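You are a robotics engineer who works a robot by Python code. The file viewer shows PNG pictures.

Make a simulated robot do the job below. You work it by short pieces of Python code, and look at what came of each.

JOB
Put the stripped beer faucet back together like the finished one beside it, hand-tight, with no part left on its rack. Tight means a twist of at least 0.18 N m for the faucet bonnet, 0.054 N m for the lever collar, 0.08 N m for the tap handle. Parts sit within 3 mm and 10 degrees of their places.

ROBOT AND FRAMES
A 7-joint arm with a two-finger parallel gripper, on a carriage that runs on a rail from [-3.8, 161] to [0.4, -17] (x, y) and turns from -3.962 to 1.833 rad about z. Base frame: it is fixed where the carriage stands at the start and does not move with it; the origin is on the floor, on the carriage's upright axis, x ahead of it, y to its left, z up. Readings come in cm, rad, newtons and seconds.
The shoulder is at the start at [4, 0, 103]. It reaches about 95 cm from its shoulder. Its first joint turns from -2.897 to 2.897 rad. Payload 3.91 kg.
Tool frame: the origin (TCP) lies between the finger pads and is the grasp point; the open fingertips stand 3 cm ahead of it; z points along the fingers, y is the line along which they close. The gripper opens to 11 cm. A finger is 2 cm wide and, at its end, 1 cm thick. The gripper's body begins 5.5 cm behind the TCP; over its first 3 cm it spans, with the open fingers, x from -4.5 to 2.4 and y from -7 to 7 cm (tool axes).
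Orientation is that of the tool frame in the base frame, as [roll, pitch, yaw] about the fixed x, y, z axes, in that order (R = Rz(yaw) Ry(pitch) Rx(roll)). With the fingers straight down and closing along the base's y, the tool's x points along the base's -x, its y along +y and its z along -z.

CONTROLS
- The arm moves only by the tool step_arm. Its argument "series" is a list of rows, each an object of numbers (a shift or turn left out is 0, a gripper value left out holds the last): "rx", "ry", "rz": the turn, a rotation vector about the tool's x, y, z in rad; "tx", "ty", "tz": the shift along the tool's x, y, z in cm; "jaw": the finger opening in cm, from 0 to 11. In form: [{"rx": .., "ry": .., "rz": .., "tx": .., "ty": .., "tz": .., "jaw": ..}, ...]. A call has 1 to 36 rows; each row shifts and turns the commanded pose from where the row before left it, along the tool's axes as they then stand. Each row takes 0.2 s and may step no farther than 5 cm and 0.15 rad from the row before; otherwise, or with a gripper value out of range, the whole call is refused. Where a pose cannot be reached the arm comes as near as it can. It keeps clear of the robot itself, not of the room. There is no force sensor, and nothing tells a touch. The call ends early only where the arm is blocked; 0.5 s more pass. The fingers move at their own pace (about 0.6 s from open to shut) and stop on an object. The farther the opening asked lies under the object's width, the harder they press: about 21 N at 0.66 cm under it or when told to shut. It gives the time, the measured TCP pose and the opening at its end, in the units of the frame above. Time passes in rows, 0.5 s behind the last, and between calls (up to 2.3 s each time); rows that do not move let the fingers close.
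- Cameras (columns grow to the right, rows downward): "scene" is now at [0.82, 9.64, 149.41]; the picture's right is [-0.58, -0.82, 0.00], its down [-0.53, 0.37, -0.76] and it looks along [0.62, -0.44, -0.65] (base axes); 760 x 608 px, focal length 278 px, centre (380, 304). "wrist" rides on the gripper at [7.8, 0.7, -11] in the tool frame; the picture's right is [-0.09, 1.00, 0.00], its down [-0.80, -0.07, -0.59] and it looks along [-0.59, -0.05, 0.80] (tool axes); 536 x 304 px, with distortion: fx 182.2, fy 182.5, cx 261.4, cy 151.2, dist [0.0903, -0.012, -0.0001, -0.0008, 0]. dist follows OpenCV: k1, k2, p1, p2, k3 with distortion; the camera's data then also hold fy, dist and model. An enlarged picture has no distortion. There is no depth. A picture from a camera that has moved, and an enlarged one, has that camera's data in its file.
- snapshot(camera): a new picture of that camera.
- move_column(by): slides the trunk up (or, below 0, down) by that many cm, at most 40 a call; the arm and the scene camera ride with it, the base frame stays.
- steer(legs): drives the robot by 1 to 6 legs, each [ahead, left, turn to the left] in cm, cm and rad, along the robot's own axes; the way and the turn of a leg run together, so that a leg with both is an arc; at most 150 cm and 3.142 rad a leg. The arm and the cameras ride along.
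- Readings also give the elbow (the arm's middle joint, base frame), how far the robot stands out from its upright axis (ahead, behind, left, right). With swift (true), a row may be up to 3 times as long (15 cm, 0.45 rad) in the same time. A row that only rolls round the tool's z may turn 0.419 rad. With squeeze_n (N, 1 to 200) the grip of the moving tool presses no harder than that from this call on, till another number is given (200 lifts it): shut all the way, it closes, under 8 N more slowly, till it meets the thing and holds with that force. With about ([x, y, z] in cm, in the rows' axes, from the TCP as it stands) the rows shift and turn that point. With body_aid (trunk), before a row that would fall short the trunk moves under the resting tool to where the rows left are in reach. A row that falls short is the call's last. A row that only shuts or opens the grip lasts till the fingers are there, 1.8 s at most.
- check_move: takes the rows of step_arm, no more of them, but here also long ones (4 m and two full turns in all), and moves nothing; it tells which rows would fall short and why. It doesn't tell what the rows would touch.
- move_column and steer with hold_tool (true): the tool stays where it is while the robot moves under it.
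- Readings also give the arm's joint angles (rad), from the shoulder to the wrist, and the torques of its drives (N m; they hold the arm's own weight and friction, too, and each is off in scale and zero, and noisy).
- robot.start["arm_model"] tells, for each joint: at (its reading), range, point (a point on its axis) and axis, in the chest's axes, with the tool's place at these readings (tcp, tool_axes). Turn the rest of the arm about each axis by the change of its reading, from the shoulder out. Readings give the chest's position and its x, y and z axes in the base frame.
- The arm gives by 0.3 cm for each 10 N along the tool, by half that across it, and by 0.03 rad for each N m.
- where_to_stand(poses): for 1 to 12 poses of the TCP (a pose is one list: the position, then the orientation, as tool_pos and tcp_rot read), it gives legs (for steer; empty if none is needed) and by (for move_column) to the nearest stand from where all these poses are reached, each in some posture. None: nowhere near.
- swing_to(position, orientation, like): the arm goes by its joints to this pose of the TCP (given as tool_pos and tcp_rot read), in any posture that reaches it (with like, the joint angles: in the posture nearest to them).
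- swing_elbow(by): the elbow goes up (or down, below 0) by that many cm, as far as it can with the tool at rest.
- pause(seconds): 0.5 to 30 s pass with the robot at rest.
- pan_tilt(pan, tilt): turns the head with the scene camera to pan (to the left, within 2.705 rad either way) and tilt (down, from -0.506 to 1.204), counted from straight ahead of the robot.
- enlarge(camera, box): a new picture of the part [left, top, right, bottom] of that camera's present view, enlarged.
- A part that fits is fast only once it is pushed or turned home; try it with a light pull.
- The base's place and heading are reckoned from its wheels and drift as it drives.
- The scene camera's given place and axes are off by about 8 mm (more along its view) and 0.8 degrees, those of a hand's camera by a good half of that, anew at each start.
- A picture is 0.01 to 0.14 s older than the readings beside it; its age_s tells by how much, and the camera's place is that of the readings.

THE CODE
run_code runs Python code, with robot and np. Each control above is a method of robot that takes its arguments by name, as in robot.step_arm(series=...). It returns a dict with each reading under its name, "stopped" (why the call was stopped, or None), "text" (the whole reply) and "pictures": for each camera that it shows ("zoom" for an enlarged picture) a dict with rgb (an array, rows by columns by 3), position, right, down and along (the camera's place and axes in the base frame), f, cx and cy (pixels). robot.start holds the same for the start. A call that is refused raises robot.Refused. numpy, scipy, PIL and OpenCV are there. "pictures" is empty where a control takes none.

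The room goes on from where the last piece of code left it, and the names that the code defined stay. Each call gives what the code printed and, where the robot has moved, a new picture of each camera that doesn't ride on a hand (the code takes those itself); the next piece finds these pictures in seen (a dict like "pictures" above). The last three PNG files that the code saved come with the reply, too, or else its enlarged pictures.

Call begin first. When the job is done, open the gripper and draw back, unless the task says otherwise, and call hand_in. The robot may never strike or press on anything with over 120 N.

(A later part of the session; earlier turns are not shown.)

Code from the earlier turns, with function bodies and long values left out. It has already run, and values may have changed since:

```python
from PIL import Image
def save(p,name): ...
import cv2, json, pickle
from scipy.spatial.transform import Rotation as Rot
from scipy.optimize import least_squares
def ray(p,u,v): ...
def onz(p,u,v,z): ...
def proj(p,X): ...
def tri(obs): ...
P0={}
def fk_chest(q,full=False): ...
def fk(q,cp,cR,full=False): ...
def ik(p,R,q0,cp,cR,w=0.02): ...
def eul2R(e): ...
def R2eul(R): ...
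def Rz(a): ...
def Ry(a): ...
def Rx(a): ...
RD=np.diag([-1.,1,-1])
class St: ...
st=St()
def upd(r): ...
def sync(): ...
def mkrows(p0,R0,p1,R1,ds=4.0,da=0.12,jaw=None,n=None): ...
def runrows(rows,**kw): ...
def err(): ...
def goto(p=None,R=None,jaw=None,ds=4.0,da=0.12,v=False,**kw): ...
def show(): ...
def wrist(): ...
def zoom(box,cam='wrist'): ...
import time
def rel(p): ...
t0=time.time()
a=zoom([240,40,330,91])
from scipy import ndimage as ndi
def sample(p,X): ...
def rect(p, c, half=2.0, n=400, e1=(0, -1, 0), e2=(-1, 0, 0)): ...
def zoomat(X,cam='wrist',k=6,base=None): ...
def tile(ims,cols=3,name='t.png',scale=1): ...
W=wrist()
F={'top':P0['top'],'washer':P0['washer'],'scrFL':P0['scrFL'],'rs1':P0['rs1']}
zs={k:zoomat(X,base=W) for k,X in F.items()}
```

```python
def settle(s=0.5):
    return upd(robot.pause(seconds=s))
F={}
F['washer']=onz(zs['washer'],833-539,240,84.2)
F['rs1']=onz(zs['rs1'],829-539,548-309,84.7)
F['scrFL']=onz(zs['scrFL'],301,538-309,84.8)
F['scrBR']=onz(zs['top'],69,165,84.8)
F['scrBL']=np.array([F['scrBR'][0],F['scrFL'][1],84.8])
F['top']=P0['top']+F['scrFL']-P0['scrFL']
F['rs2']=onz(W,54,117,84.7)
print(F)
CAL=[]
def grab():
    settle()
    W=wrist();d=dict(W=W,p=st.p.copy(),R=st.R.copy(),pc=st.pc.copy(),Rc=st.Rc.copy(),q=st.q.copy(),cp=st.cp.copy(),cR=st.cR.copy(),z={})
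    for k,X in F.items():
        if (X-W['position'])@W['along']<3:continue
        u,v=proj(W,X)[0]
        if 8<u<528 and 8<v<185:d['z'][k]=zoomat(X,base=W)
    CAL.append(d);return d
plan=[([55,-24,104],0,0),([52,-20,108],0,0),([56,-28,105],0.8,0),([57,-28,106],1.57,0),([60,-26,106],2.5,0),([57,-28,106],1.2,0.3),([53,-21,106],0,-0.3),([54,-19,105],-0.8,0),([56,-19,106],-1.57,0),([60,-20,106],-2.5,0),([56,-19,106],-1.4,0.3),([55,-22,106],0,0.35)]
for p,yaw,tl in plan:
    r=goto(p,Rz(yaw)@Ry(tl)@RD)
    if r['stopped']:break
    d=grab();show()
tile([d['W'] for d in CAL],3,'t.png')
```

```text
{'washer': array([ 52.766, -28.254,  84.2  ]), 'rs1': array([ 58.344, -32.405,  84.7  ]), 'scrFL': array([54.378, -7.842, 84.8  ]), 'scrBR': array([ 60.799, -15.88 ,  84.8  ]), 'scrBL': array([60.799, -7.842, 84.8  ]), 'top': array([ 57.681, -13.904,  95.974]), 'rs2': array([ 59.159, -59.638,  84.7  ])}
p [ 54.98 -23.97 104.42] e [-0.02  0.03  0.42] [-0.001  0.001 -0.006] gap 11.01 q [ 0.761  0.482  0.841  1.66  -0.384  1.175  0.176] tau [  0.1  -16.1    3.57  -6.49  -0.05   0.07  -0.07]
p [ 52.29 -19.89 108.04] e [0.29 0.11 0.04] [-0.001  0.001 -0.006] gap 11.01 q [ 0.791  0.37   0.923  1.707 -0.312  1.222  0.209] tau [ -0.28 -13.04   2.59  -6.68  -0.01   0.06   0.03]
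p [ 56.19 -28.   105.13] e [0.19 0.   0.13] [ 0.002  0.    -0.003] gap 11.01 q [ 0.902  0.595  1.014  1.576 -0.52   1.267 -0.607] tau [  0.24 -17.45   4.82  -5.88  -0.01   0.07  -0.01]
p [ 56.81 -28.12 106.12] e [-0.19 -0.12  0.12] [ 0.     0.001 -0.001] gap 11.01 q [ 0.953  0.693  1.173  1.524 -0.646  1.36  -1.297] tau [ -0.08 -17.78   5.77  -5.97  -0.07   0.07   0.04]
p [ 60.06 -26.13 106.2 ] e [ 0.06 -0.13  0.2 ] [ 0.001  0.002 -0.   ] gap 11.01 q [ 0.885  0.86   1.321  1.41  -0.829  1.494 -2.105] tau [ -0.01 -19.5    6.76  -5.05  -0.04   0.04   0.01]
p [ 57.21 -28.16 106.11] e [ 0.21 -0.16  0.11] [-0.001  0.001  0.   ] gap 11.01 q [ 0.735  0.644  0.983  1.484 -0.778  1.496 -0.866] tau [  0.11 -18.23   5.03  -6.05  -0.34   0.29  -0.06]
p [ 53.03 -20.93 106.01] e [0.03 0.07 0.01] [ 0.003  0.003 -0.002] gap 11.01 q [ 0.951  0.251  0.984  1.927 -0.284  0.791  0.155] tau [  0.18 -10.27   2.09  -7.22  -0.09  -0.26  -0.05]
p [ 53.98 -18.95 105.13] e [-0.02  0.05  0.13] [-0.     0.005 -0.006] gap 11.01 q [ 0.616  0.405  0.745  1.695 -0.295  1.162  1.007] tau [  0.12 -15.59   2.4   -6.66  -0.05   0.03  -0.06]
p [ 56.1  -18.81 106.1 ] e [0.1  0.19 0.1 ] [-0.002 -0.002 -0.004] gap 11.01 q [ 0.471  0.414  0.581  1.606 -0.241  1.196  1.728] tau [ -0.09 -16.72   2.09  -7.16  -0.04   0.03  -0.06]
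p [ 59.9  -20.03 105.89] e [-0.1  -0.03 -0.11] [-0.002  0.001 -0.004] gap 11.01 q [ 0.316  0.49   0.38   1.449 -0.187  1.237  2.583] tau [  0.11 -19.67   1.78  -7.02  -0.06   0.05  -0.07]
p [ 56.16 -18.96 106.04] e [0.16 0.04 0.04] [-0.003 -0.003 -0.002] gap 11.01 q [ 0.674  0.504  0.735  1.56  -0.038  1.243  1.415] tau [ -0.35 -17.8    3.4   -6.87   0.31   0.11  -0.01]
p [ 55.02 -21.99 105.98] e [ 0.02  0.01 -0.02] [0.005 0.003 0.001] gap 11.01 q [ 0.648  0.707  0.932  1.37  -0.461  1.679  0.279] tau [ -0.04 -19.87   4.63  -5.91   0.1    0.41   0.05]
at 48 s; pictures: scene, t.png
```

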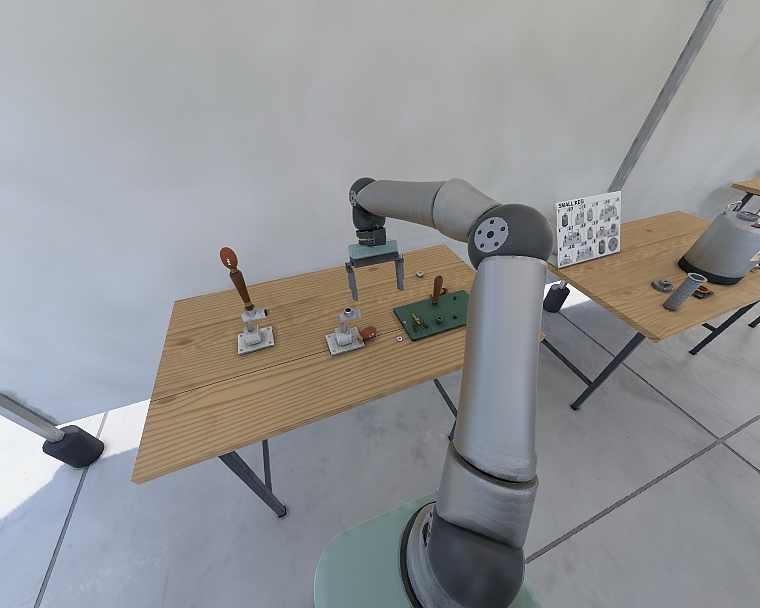

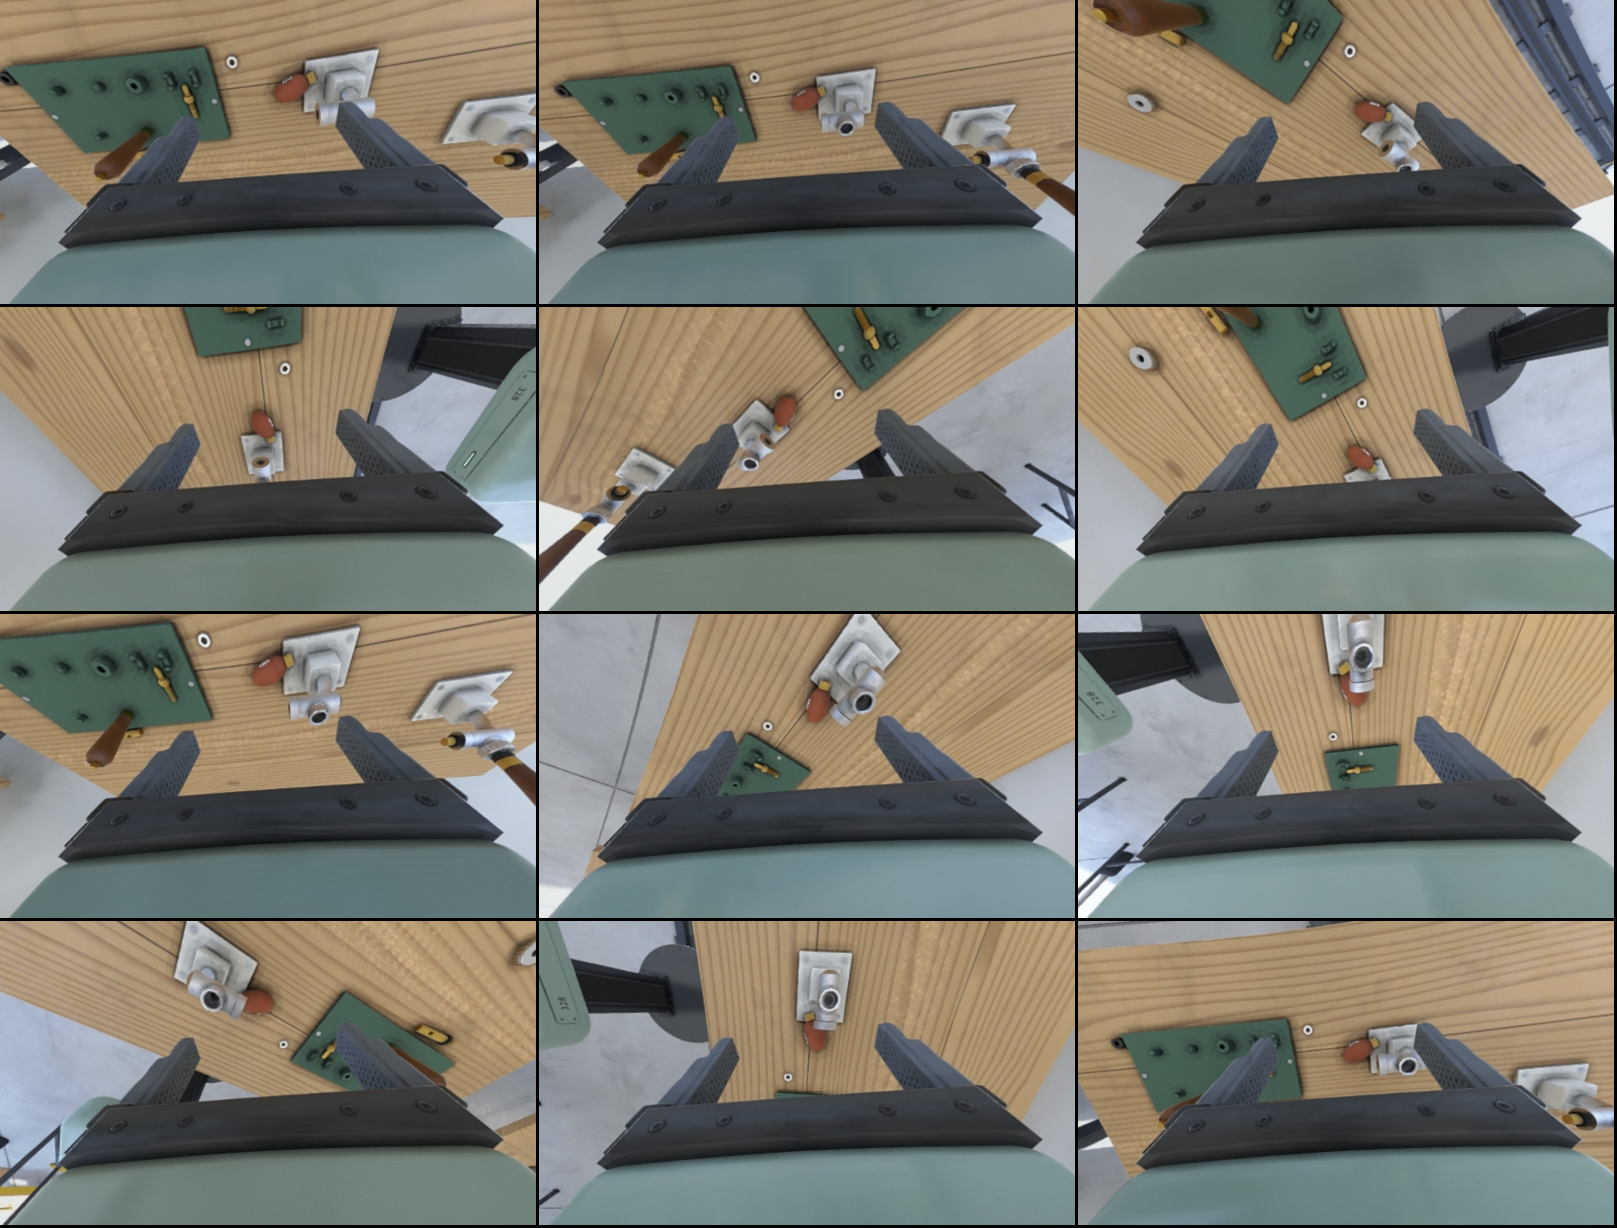

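```python
keys=['washer','rs1','scrFL','scrBL','scrBR','top','rs2']
ims=[]
for k in keys:
    for d in CAL:
        ims.append(rect(d['z'][k],F[k],2.5,125) if k in d['z'] else np.zeros((125,125,3),np.uint8))
tile(ims,12,'t.png')
```

```text
at 48 s; pictures: t.png
```

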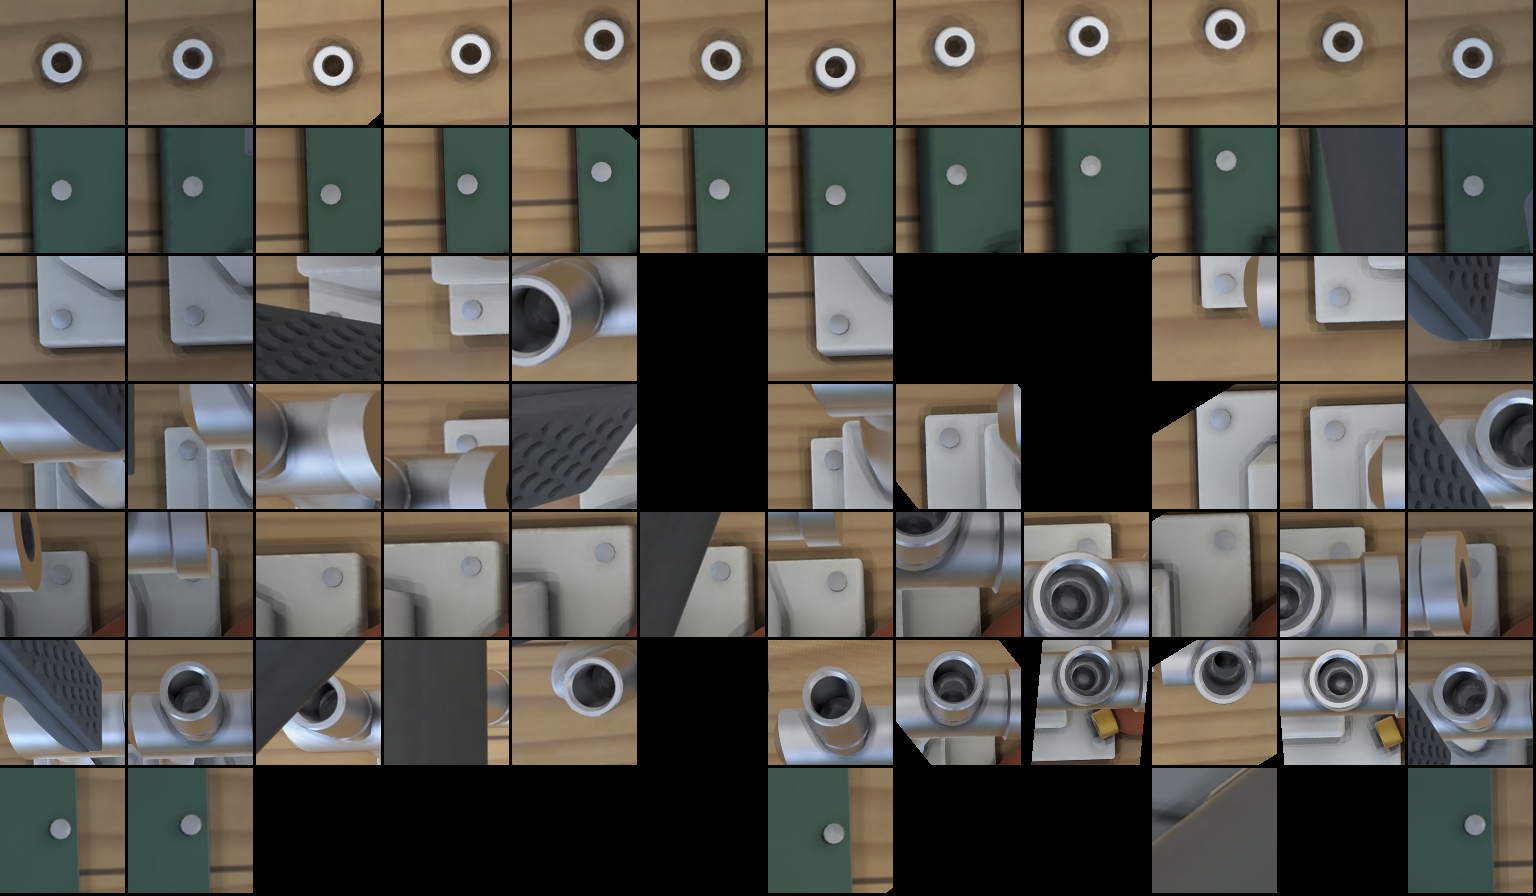

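```python
def fitcircle(p,c,r,search=0.5,e1=(0,-1,0),e2=(-1,0,0),sign=0,band=0.06,res=0.01,angs=None,fixr=False,draw=True):
    e1=np.array(e1,float);e2=np.array(e2,float);c=np.array(c,float)
    half=r+search+0.25;n=int(2*half/res)+1;res=2*half/(n-1)
    im=rect(p,c,half,n,e1,e2);f=ndi.gaussian_filter(im.astype(float),(1.5,1.5,0))
    gy,gx=np.gradient(f,axis=(0,1))
    th=np.linspace(0,2*np.pi,120,endpoint=False) if angs is None else np.array(angs)
    cs,sn=np.cos(th),np.sin(th)
    def G(x,y,cs,sn):
        xi=np.clip(np.round(x).astype(int),0,n-1);yi=np.clip(np.round(y).astype(int),0,n-1)
        g=gx[yi,xi]*cs[...,None]+gy[yi,xi]*sn[...,None]
        return np.linalg.norm(g,axis=-1) if sign==0 else np.maximum(sign*g.mean(-1),0)
    o=np.arange(-search,search+1e-6,0.02)/res+(n-1)/2
    XX,YY=np.meshgrid(o,o)
    sc=np.sqrt(G(XX[...,None]+r/res*cs,YY[...,None]+r/res*sn,cs,sn)).mean(-1)
    i=np.unravel_index(sc.argmax(),sc.shape);cx,cy,rr=XX[i],YY[i],r/res
    for it in range(2):
        ds=np.arange(-band,band+1e-6,res/2)/res
        x=cx+(rr+ds[:,None])*cs;y=cy+(rr+ds[:,None])*sn
        g=np.stack([ndi.map_coordinates(gx[...,k],[y,x],order=1)*cs+ndi.map_coordinates(gy[...,k],[y,x],order=1)*sn for k in range(3)],-1)
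        g=np.linalg.norm(g,axis=-1) if sign==0 else sign*g.mean(-1)
        j=g.argmax(0);ok=(j>0)&(j<len(ds)-1)
        px=x[j,np.arange(len(th))][ok];py=y[j,np.arange(len(th))][ok]
        s=least_squares(lambda v:np.hypot(px-v[0],py-v[1])-(r/res if fixr else v[2]),[cx,cy,rr],loss='cauchy',f_scale=1.0)
        cx,cy,rr=s.x
    inl=(np.abs(s.fun)<1.5).sum()/len(th)
    C=c+(cx-(n-1)/2)*res*e1+(cy-(n-1)/2)*res*e2
    im=im.copy();cv2.circle(im,(int(cx*16),int(cy*16)),int(rr*16),(255,0,0),1,cv2.LINE_AA,4)
    return C,rr*res,inl,im
vis={'washer':range(12),'rs1':[0,1,2,3,4,5,6,7,8,9,11],'scrFL':[0,1,3,6,9,10],'scrBL':[7,9,10],'scrBR':[0,2,3,4,5,6,9],'top':[1,4,6,7,8,9,10,11],'rs2':[0,1,6,11]}
rad={'washer':0.78,'rs1':0.4,'scrFL':0.39,'scrBL':0.39,'scrBR':0.39,'top':0.86,'rs2':0.4}
OBS=[];ims=[];off={}
for k in keys:
    for i in vis[k]:
        z=CAL[i]['z'][k]
        if k=='washer':C,r,inl,im=fitcircle(z,F[k],0.44,1.7,sign=-0,band=0.08);off[i]=C-F[k]
        elif k=='top':C,r,inl,im=fitcircle(z,F[k]+off[i]*0.8+[0.3,0,0],0.86,0.7,sign=1,band=0.08)
        else:C,r,inl,im=fitcircle(z,F[k]+off[i],rad[k],0.4)
        print(k,i,C,round(r,3),round(inl,2));ims.append(cv2.resize(im,(150,150),interpolation=cv2.INTER_AREA))
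        OBS.append((k,i,z,proj(z,C)[0],inl))
tile(ims,11)
```

```text
washer 0 [ 52.78  -28.245  84.2  ] 0.446 1.0
washer 1 [ 52.934 -28.369  84.2  ] 0.445 1.0
washer 2 [ 52.64  -28.839  84.2  ] 0.446 0.99
washer 3 [ 53.107 -29.222  84.2  ] 0.444 1.0
washer 4 [ 53.653 -29.446  84.2  ] 0.444 1.0
washer 5 [ 52.86  -29.011  84.2  ] 0.446 1.0
washer 6 [ 52.582 -28.48   84.2  ] 0.444 1.0
washer 7 [ 53.414 -28.14   84.2  ] 0.445 1.0
washer 8 [ 53.82  -28.383  84.2  ] 0.445 1.0
washer 9 [ 54.081 -28.716  84.2  ] 0.443 1.0
washer 10 [ 53.601 -28.298  84.2  ] 0.447 1.0
washer 11 [ 52.958 -28.371  84.2  ] 0.449 1.0
rs1 0 [ 58.352 -32.369  84.7  ] 0.409 1.0
rs1 1 [ 58.507 -32.502  84.7  ] 0.408 1.0
rs1 2 [ 58.19  -32.904  84.7  ] 0.409 0.99
rs1 3 [ 58.594 -33.252  84.7  ] 0.408 1.0
rs1 4 [ 59.096 -33.491  84.7  ] 0.406 1.0
rs1 5 [ 58.389 -33.091  84.7  ] 0.411 1.0
rs1 6 [ 58.158 -32.613  84.7  ] 0.408 1.0
rs1 7 [ 58.977 -32.335  84.7  ] 0.41 1.0
rs1 8 [ 59.338 -32.583  84.7  ] 0.41 1.0
rs1 9 [ 59.545 -32.878  84.7  ] 0.409 1.0
rs1 11 [ 58.537 -32.528  84.7  ] 0.411 1.0
scrFL 0 [54.365 -7.828 84.8  ] 0.418 0.71
scrFL 1 [54.493 -7.985 84.8  ] 0.416 0.81
scrFL 3 [54.729 -8.878 84.8  ] 0.421 0.68
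scrFL 6 [54.159 -8.175 84.8  ] 0.398 0.85
scrFL 9 [55.768 -8.269 84.8  ] 0.417 0.73
scrFL 10 [55.248 -7.731 84.8  ] 0.418 0.91
scrBL 7 [61.167 -7.489 84.8  ] 0.398 0.82
scrBL 9 [61.927 -8.075 84.8  ] 0.403 0.82
scrBL 10 [61.464 -7.524 84.8  ] 0.399 0.84
scrBR 0 [ 60.788 -15.843  84.8  ] 0.417 0.84
scrBR 2 [ 60.688 -16.451  84.8  ] 0.423 0.88
scrBR 3 [ 61.134 -16.885  84.8  ] 0.422 0.88
scrBR 4 [ 61.679 -17.111  84.8  ] 0.419 0.93
scrBR 5 [ 60.928 -16.602  84.8  ] 0.419 0.92
scrBR 6 [ 60.511 -16.151  84.8  ] 0.417 0.9
scrBR 9 [ 62.186 -16.278  84.8  ] 0.412 0.72
top 1 [ 58.116 -13.85   95.974] 0.86 0.91
top 4 [ 58.336 -14.682  95.974] 0.867 0.71
top 6 [ 57.883 -13.96   95.974] 0.861 0.79
top 7 [ 58.552 -13.726  95.974] 0.864 0.82
top 8 [ 58.802 -13.986  95.974] 0.863 0.8
top 9 [ 58.834 -14.268  95.974] 0.864 0.64
top 10 [ 58.625 -13.759  95.974] 0.869 0.6
top 11 [ 58.069 -13.651  95.974] 0.874 0.62
rs2 0 [ 59.217 -59.557  84.7  ] 0.41 1.0
rs2 1 [ 59.388 -59.663  84.7  ] 0.41 0.99
rs2 6 [ 59.038 -59.777  84.7  ] 0.411 0.98
rs2 11 [ 59.382 -59.822  84.7  ] 0.411 1.0
at 48 s; pictures: t.png
```

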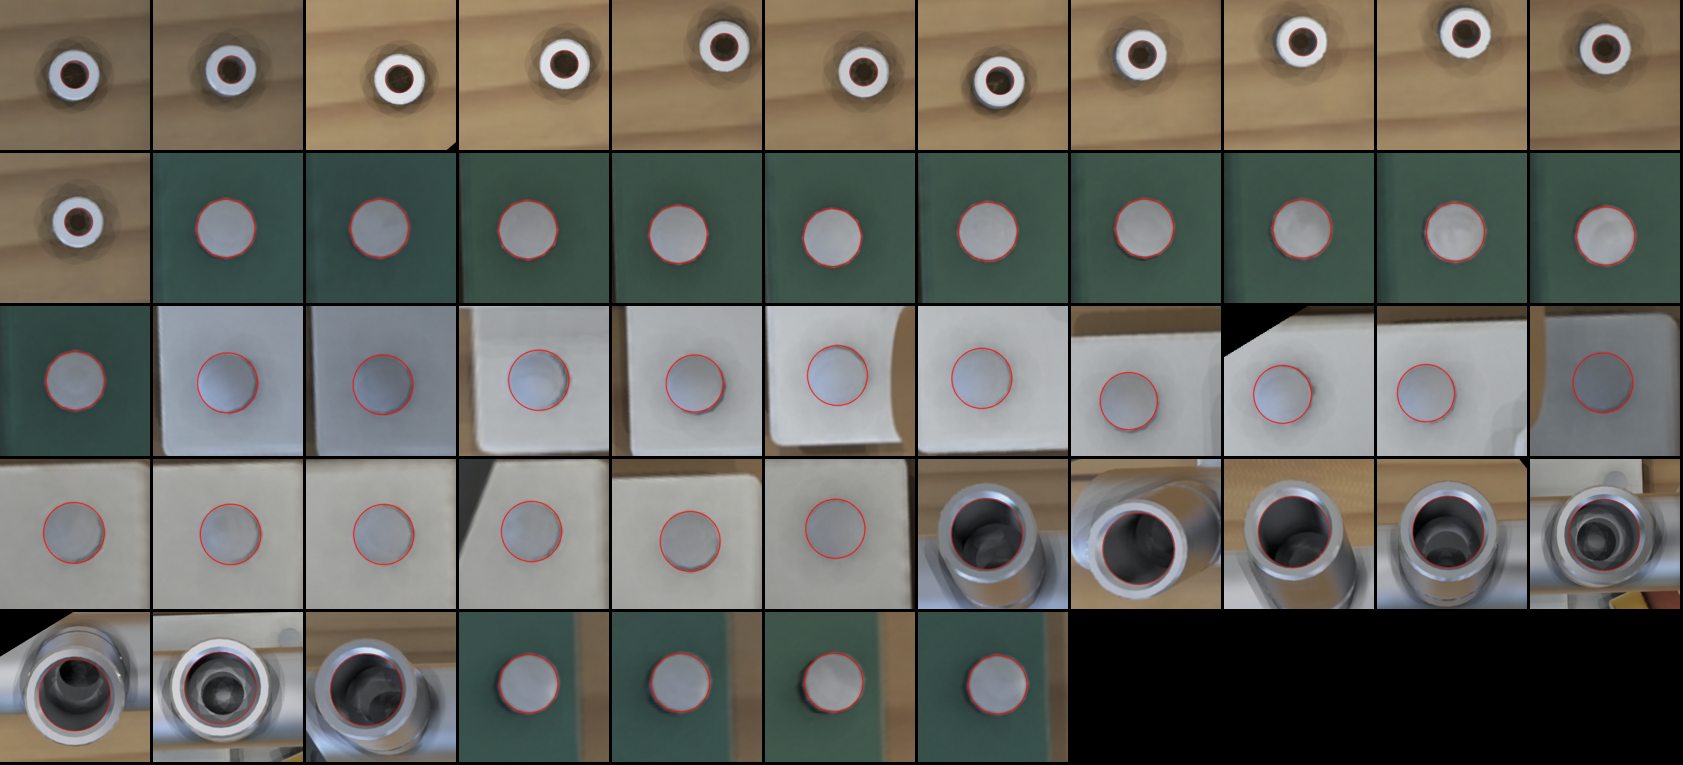

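```python
def camR(p):
    M=np.stack([p['right'],p['down'],p['along']],1);U,_,Vt=np.linalg.svd(M);return U@Vt
rl=[(d['R'].T@(d['W']['position']-d['p']),d['R'].T@camR(d['W'])) for d in CAL]
TC0=np.mean([a for a,b in rl],0);RC0=Rot.from_matrix([b for a,b in rl]).mean().as_matrix()
print(TC0,np.std([a for a,b in rl],0),RC0)
def src(d,s):
    if s=='cam':
        R=camR(d['W'])@RC0.T;return d['W']['position']-R@TC0,R
    if s=='read':return d['p'],d['R']
    if s=='fk':return fk(d['q'],d['cp'],d['cR'])
    if s=='cmd':return d['pc'],d['Rc']
def solve(s,extra=False):
    poses=[src(d,s) for d in CAL]
    def f(v):
        tc=TC0+v[:3];Rc=RC0@Rot.from_rotvec(v[3:6]).as_matrix();o=[]
        for k,i,z,uv,inl in OBS:
            X=v[7+3*keys.index(k):10+3*keys.index(k)];p,R=poses[i]
            Y=(R@Rc).T@(X-p-R@tc)
            xn=(uv[0]-z['cx'])/z['f'];yn=(uv[1]-z['cy'])/z['f']
            sc=1+v[6] if extra else 1
            o+=[(Y[0]-xn*sc*Y[2]),(Y[1]-yn*sc*Y[2])]
        return np.r_[o,v[6]*0.01]
    v0=np.r_[np.zeros(7),np.concatenate([F[k] for k in keys])]
    r=least_squares(f,v0);J=r.jac;sg=np.sqrt(np.diag(np.linalg.inv(J.T@J)))*r.fun.std()
    print(s,'rms',r.fun.std().round(4),'dt',r.x[:3],'dr',r.x[3:6]*1000,'sc',r.x[6],'sg',sg[:3],sg[3:6]*1000)
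    return r
for s in ['cam','read','fk','cmd']:
    r=solve(s);print(r.x[7:].reshape(-1,3).round(2).tolist())
r=solve('cam',True)
for d in CAL:
    a=src(d,'cam');print([ (src(d,s)[0]-a[0]).round(2).tolist() for s in ['read','fk','cmd']],[(Rot.from_matrix(src(d,s)[1]@a[1].T).as_rotvec()*1000).round(0).tolist() for s in ['read','fk','cmd']])
```

```text
[  7.811   0.631 -11.038] [0.086 0.081 0.089] [[-0.088 -0.801 -0.593]
 [ 0.996 -0.071 -0.052]
 [-0.    -0.595  0.804]]
cam rms 0.0708 dt [-0.972 -0.431  0.713] dr [ 2.722 -0.995  6.778] sc 1.115419059888841e-20 sg [0.116 0.08  0.114] [3.805 2.545 1.899]
[[53.47, -28.56, 84.42], [58.79, -32.53, 85.12], [55.16, -8.64, 84.85], [61.16, -8.56, 85.06], [61.39, -16.54, 84.79], [58.31, -14.64, 96.43], [59.43, -58.72, 84.99]]
read rms 0.0585 dt [-0.773 -0.298  0.482] dr [ 1.417 -4.997  6.482] sc -2.507530351881068e-20 sg [0.096 0.067 0.095] [3.107 2.083 1.549]
[[53.44, -28.64, 84.15], [58.82, -32.69, 84.85], [55.16, -8.52, 84.73], [61.25, -8.37, 84.82], [61.46, -16.48, 84.7], [58.39, -14.47, 96.29], [59.46, -59.43, 84.79]]
fk rms 0.0522 dt [-1.072 -0.333  0.847] dr [ 1.879 -3.222  7.929] sc 1.143696333624068e-18 sg [0.085 0.059 0.085] [2.817 1.895 1.421]
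[[53.51, -28.47, 84.64], [58.75, -32.42, 85.3], [55.25, -8.81, 85.04], [61.23, -8.65, 85.12], [61.36, -16.59, 85.08], [58.35, -14.65, 96.49], [59.29, -58.22, 85.4]]
cmd rms 0.0849 dt [-1.07  -0.422  0.761] dr [0.208 0.228 6.868] sc 3.9825723919991123e-20 sg [0.137 0.096 0.137] [4.584 3.088 2.322]
[[53.55, -28.46, 84.88], [58.79, -32.34, 85.55], [55.15, -8.9, 85.22], [61.09, -8.74, 85.37], [61.29, -16.64, 85.29], [58.27, -14.73, 96.56], [59.5, -58.03, 85.55]]
cam rms 0.069 dt [-1.268 -0.471  1.137] dr [ 1.533 -0.184  5.535] sc 0.01904129206289196 sg [0.17  0.078 0.212] [3.748 2.504 1.924]
[[0.01, -0.11, 0.11], [-0.04, -0.2, -0.03], [0.03, -0.14, -0.31]] [[-2.0, 1.0, -1.0], [-2.0, 1.0, -1.0], [-2.0, -0.0, 5.0]]
[[0.05, -0.0, -0.09], [-0.05, -0.18, -0.03], [-0.24, -0.11, -0.13]] [[-1.0, 2.0, -1.0], [-0.0, 2.0, -1.0], [-0.0, 1.0, 5.0]]
[[0.17, 0.01, -0.0], [0.08, 0.09, -0.03], [-0.02, 0.01, -0.13]] [[0.0, -1.0, 1.0], [0.0, 1.0, 1.0], [-2.0, -1.0, 4.0]]
[[-0.15, -0.07, 0.11], [0.01, -0.03, 0.12], [0.04, 0.05, -0.01]] [[-0.0, 2.0, 1.0], [-0.0, 3.0, -0.0], [-0.0, 1.0, 2.0]]
[[0.03, -0.03, 0.12], [0.06, 0.12, 0.16], [-0.03, 0.1, -0.08]] [[1.0, -1.0, -2.0], [-1.0, 0.0, -2.0], [1.0, -3.0, -2.0]]
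[[0.12, -0.03, 0.05], [-0.04, 0.03, 0.11], [-0.09, 0.13, -0.06]] [[0.0, 1.0, 1.0], [3.0, 0.0, 0.0], [1.0, -0.0, 1.0]]
[[0.12, 0.06, -0.09], [0.09, 0.07, -0.0], [0.09, -0.01, -0.1]] [[0.0, -2.0, -0.0], [-0.0, -2.0, 0.0], [-3.0, -5.0, 1.0]]
[[-0.11, 0.04, 0.04], [-0.08, 0.05, 0.08], [-0.09, -0.01, -0.09]] [[-0.0, 2.0, -1.0], [-0.0, 1.0, 1.0], [-0.0, -3.0, 4.0]]
[[0.05, 0.2, -0.06], [-0.02, 0.27, -0.01], [-0.05, 0.01, -0.16]] [[1.0, -2.0, 0.0], [2.0, 2.0, 2.0], [3.0, -0.0, 4.0]]
[[-0.07, -0.01, -0.1], [0.01, 0.08, 0.11], [0.03, 0.02, 0.01]] [[-1.0, 0.0, 1.0], [-0.0, -2.0, 1.0], [1.0, -1.0, 5.0]]
[[0.16, 0.02, 0.03], [0.13, -0.06, 0.08], [-0.0, -0.02, -0.01]] [[-1.0, -3.0, 0.0], [-0.0, -3.0, -1.0], [1.0, -0.0, 2.0]]
[[0.06, -0.0, -0.13], [0.05, -0.04, -0.02], [0.04, -0.01, -0.11]] [[-1.0, 0.0, -0.0], [0.0, 0.0, 0.0], [-6.0, -3.0, -1.0]]
at 48 s; pictures: none, as the robot has not moved
```

```python
goto([53,-28,104],RD)
def jaw(g,**kw):
    r=upd(robot.step_arm(series=[{'jaw':float(g)}],**kw));return st.gap
FG=[];ims=[]
for g in [11,6,2.5,0]:
    jaw(g);settle();W=wrist()
    zz=[]
    for s in (-1,1):
        X=st.p+st.R@np.array([1.4,s*g/2+0.3,1.5]);z=zoomat(X,base=W);zz.append(z);ims.append(z)
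    FG.append((st.gap,W,zz));print(st.gap,[(z['f'],z['cx'],z['cy']) for z in zz])
tile(ims[:4],2,'a.png',1.5);tile(ims[4:],2,'b.png',1.5)
```

```text
11.01 [(1150.6, 685.3, 301.4), (1125.8, -201.2, 366.8)]
5.96 [(1124.1, 482.2, 313.2), (1125.8, 3.4, 349.9)]
2.46 [(1129.7, 346.4, 323.3), (1127.5, 145.1, 338.2)]
0.01 [(1115.1, 246.0, 330.1), (1115.1, 246.0, 330.1)]
at 53 s; pictures: scene, a.png, b.png
```

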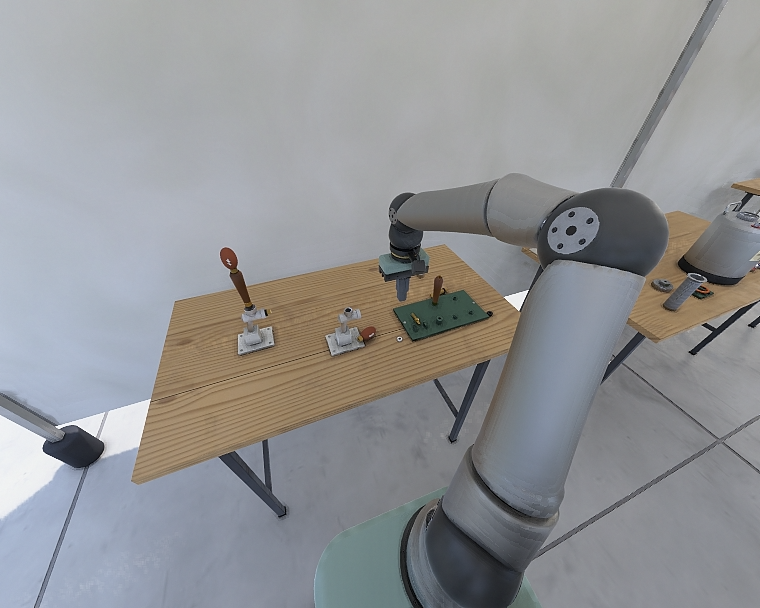

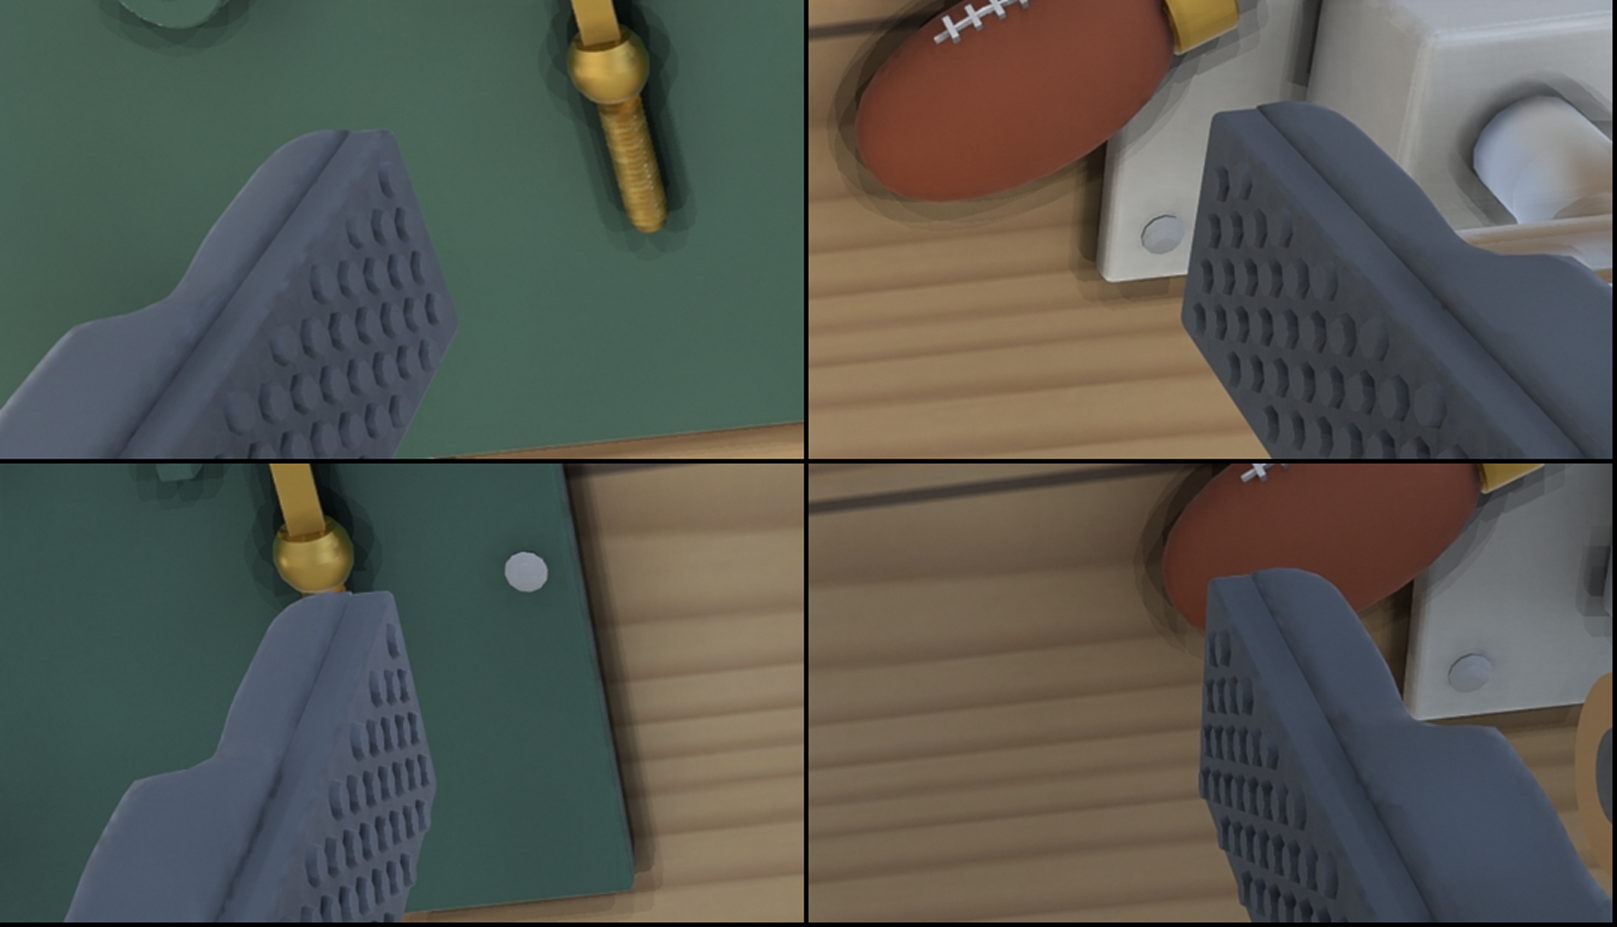

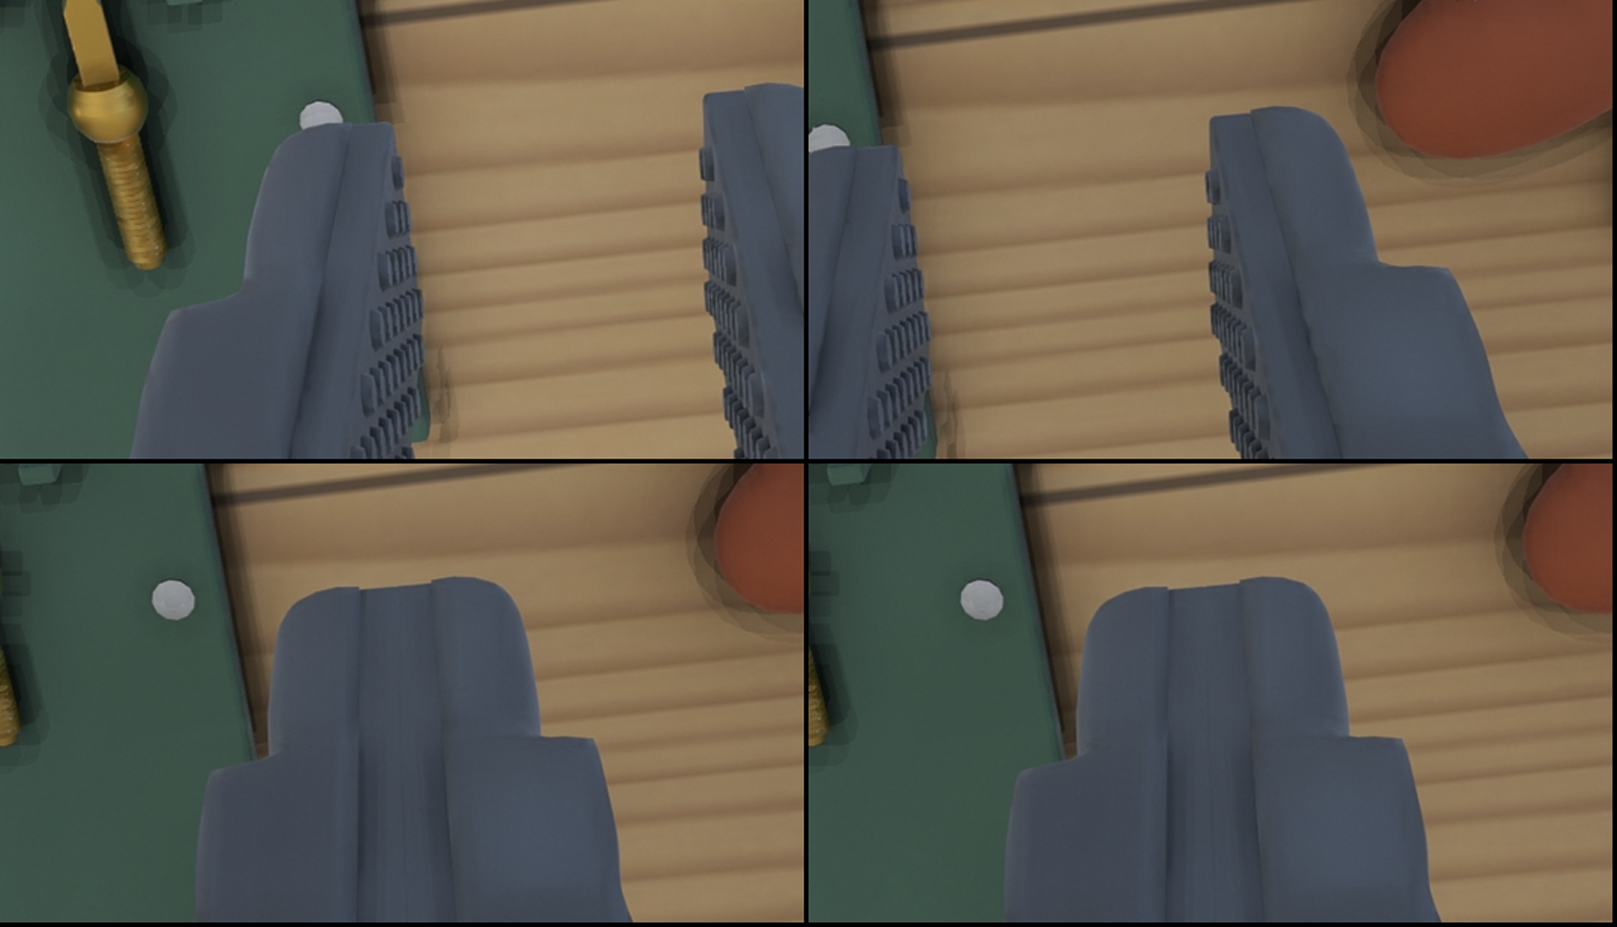

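```python
def T(u,v):
    u=(u+0.5)/1.5-0.5;v=(v+0.5)/1.5-0.5
    return (u-539 if u>=539 else u, v-309 if v>=309 else v)
FO=[(0,0,-1,1,391,131),(0,0,-1,-1,458,322),(0,1,1,1,1214,114),(0,1,1,-1,1182,320),(1,0,-1,1,391,592),(1,1,1,1,1209,579),(2,0,-1,1,392,123),(2,0,1,1,705,94),(2,1,-1,1,897,146),(2,1,1,1,1211,117)]
def solve2(zprior=0.03):
    n=len(CAL);nk=len(keys)
    S={s:[src(d,s) for d in CAL] for s in ['cam','read','fk','cmd']}
    sp={'cam':0.08,'read':0.08,'fk':0.06,'cmd':0.1};sr={'cam':0.0012,'read':0.0012,'fk':0.0012,'cmd':0.004}
    def f(v):
        tc=TC0+v[:3];Rc=RC0@Rot.from_rotvec(v[3:6]).as_matrix();o=[]
        a,zt,dg=v[6:9];X=v[9:9+3*nk].reshape(-1,3);D=v[9+3*nk:].reshape(n,6)
        poses=[(S['read'][i][0]+D[i,:3],Rot.from_rotvec(D[i,3:]).as_matrix()@S['read'][i][1]) for i in range(n)]
        for k,i,z,uv,inl in OBS:
            p,R=poses[i];Y=(R@Rc).T@(X[keys.index(k)]-p-R@tc)
            xn=(uv[0]-z['cx'])/z['f'];yn=(uv[1]-z['cy'])/z['f'];w=0.012 if inl>0.95 else 0.025
            o+=[(Y[0]-xn*Y[2])/w,(Y[1]-yn*Y[2])/w]
        for gi,zi,sy,sx,u,vv in FO:
            g,_,zz=FG[gi];z=zz[zi];u,vv=T(u,vv)
            Y=Rc.T@(np.array([sx*a,sy*(g/2+dg),zt])-tc)
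            o+=[(Y[0]-(u-z['cx'])/z['f']*Y[2])/0.02,(Y[1]-(vv-z['cy'])/z['f']*Y[2])/0.02]
        o+=[(zt-3)/zprior,dg/0.05]
        for s in S:
            for i in range(n):
                o+=list((poses[i][0]-S[s][i][0])/sp[s])+list(Rot.from_matrix(poses[i][1]@S[s][i][1].T).as_rotvec()/sr[s])
        return np.array(o)
    v0=np.r_[np.zeros(6),1,3,0,np.concatenate([F[k] for k in keys]),np.zeros(6*n)]
    r=least_squares(f,v0);sg=np.sqrt(np.diag(np.linalg.inv(r.jac.T@r.jac)))
    print('dt',r.x[:3],'dr',r.x[3:6]*1000,'a,zt,dg',r.x[6:9],'sg',sg[:3],sg[3:6]*1000,sg[6:9])
    no=2*len(OBS);print('obs',r.fun[:no].std(),'fing',r.fun[no:no+20].round(1))
    e=r.fun[no+22:].reshape(4,n,6)
    for j,s in enumerate(S):print(s,(e[j,:,:3]*sp[s]).std(0),(e[j,:,:3]*sp[s]).mean(0),(e[j,:,3:]*sr[s]*1000).std(0),(e[j,:,3:]*sr[s]*1000).mean(0))
    print(dict(zip(keys,r.x[9:9+3*nk].reshape(-1,3).round(2).tolist())))
    return r
r_a=solve2(1.0);r_b=solve2(0.03)
```

```text
dt [-1.016 -0.305  0.716] dr [ 2.976 -4.33   7.026] a,zt,dg [0.955 2.919 0.08 ] sg [0.029 0.014 0.08 ] [1.395 0.801 1.073] [0.009 0.077 0.012]
obs 0.22206342139893787 fing [ 0.1 -0.6 -0.1  0.3  0.1 -0.2 -0.1 -0.2  0.2 -0.1  0.4  0.4 -0.2 -0.  -0.2  0.2  0.6  0.  -0.1  0.3]
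cam [0.053 0.07  0.052] [0.01  0.007 0.004] [0.675 0.952 0.592] [-0.075 -0.006  0.075]
read [0.074 0.054 0.054] [-0.025  0.     0.004] [0.587 0.823 0.544] [0.18  0.138 0.134]
fk [0.024 0.062 0.038] [-0.004 -0.006 -0.041] [0.693 0.864 0.661] [-0.116 -0.252  0.014]
cmd [0.073 0.062 0.082] [0.036 0.005 0.101] [2.064 1.6   2.062] [ 0.412  1.244 -2.531]
{'washer': [53.48, -28.53, 84.48], 'rs1': [58.77, -32.5, 85.15], 'scrFL': [55.22, -8.71, 84.93], 'scrBL': [61.21, -8.57, 84.99], 'scrBR': [61.39, -16.55, 84.91], 'top': [58.35, -14.62, 96.45], 'rs2': [59.38, -58.64, 85.17]}
dt [-1.005 -0.304  0.778] dr [ 2.49  -4.3    6.987] a,zt,dg [0.955 2.989 0.082] sg [0.027 0.014 0.048] [1.304 0.801 1.072] [0.009 0.028 0.012]
obs 0.22685805846471738 fing [ 0.2 -0.7 -0.   0.2  0.  -0.2 -0.2 -0.2  0.2 -0.1  0.4  0.4 -0.3 -0.  -0.1  0.2  0.5  0.  -0.1  0.2]
cam [0.052 0.072 0.052] [0.01  0.007 0.004] [0.693 0.945 0.597] [-0.075 -0.006  0.074]
read [0.074 0.057 0.053] [-0.025  0.     0.004] [0.596 0.826 0.537] [0.18  0.138 0.133]
fk [0.023 0.062 0.038] [-0.004 -0.006 -0.041] [0.675 0.863 0.656] [-0.116 -0.252  0.013]
cmd [0.073 0.062 0.083] [0.036 0.005 0.101] [2.07  1.608 2.061] [ 0.412  1.244 -2.532]
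{'washer': [53.48, -28.53, 84.43], 'rs1': [58.77, -32.5, 85.11], 'scrFL': [55.22, -8.71, 84.88], 'scrBL': [61.21, -8.57, 84.94], 'scrBR': [61.39, -16.55, 84.87], 'top': [58.35, -14.62, 96.39], 'rs2': [59.38, -58.63, 85.12]}
at 53 s; pictures: none, as the robot has not moved
```

```python
TC=TC0+r_b.x[:3];RC=RC0@Rot.from_rotvec(r_b.x[3:6]).as_matrix()
LM=dict(zip(keys,r_b.x[9:9+3*len(keys)].reshape(-1,3)))
def estpose(W):
    Rw=camR(W)@RC0.T;pw=W['position']-Rw@TC0
    pf,Rf=fk(st.q,st.cp,st.cR)
    p=0.28*pw+0.27*st.p+0.45*(pf+[0,0,-0.02])
    R=Rot.from_matrix([Rw,st.R,Rf]).mean().as_matrix()
    return p,R
def setcam(p,tp,tR):
    p['tp']=np.array(tp);p['tR']=np.array(tR);M=tR@RC
    p['position']=tp+tR@TC;p['right'],p['down'],p['along']=M[:,0].copy(),M[:,1].copy(),M[:,2].copy();return p
def wrist():
    p=robot.snapshot(camera='wrist')['pictures']['wrist'];st.pe,st.Re=estpose(p);st.W=setcam(p,st.pe,st.Re);return st.W
def zoom(box,cam='wrist'):
    p=robot.enlarge(camera=cam,box=[int(round(b)) for b in box])['pictures']['zoom']
    return setcam(p,st.pe,st.Re) if cam=='wrist' else p
def zw(X,k=6):return zoomat(X,'wrist',k,st.W)
def look(p=None,R=None,**kw):
    if p is not None or R is not None:goto(p,R,**kw)
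    settle();return wrist()
def intool(z):
    z=dict(z);return setcam(z,np.zeros(3),np.eye(3))
jaw(11)
goto([60,-36,105],Rz(-1.2)@RD)
look([68,-44,104],Rz(-1.57)@RD);show()
PL=np.array([68.5,-50.5,84.6])
a=zw(PL);VA=[a];save(st.W,'w.png');tile([a],1,'a.png',2)
```

```text
p [ 67.92 -44.06 104.02] e [-0.08 -0.06  0.02] [-0.     0.003  0.001] gap 11.01 q [ 0.569  0.979  0.52   0.67  -0.426  1.562  1.309] tau [ -0.17 -27.49   2.68  -6.37   0.    -0.01  -0.01]
at 59 s; pictures: scene, w.png, a.png
```

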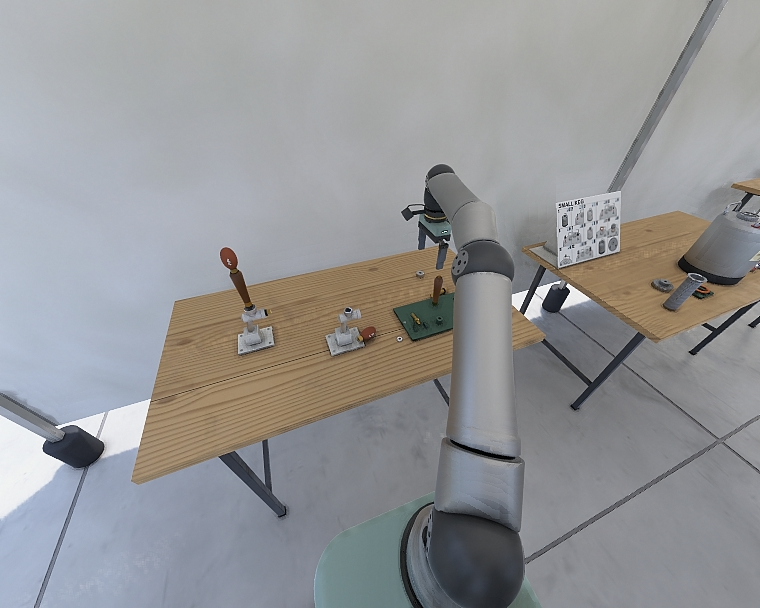

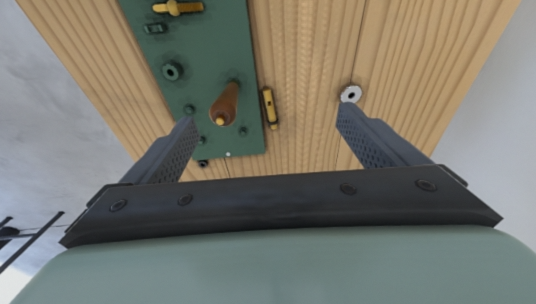

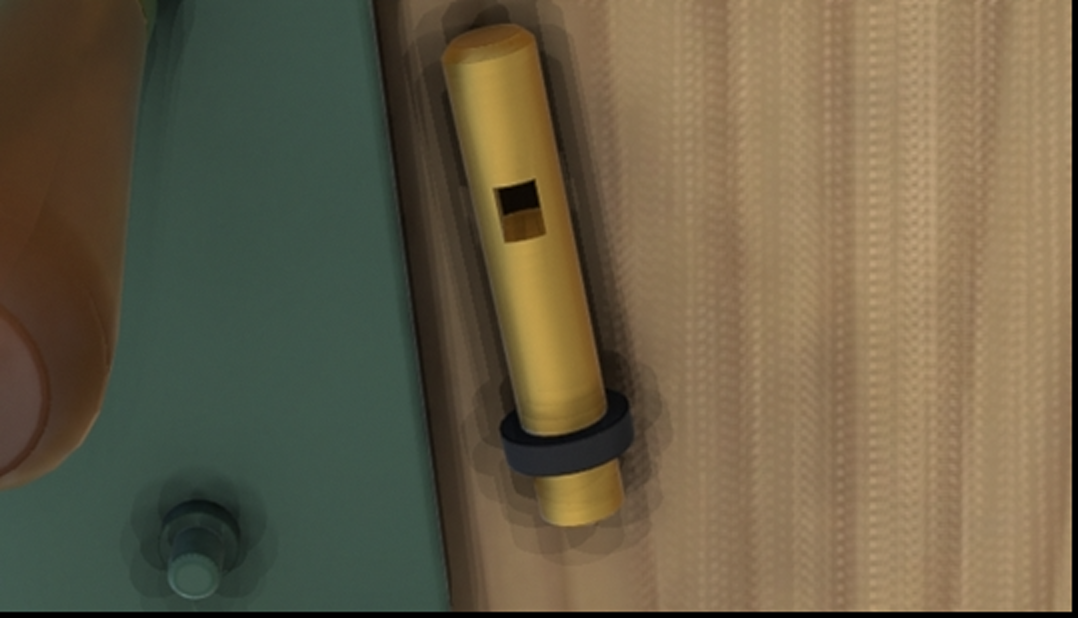

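```python
LV=np.array([58.5,-36,85.6]);BN=np.array([81.5,-49,85.2]);HT=np.array([63.3,-45.6,96.5]);CO=np.array([53.3,-61,84.8])
V1={k:zw(X) for k,X in dict(PL=PL,LV=LV,BN=BN,HT=HT,CO=CO,rs2=LM['rs2']).items()}
look([66,-50,103],Rz(-1.57)@Ry(-0.15)@RD);show()
V2={k:zw(X) for k,X in dict(PL=PL,BN=BN,HT=HT,CO=CO,rs2=LM['rs2']).items()}
save(st.W,'w.png');tile(list(V1.values()),3,'a.png');tile(list(V2.values()),3,'b.png')
```

```text
p [ 65.64 -50.1  103.32] e [-0.36 -0.1   0.32] [0.001 0.001 0.001] gap 11.01 q [ 0.621  0.934  0.447  0.771 -0.497  1.447  1.264] tau [  0.24 -26.12   2.38  -6.9   -0.12   0.07  -0.01]
at 60 s; pictures: scene, w.png, a.png, b.png
```

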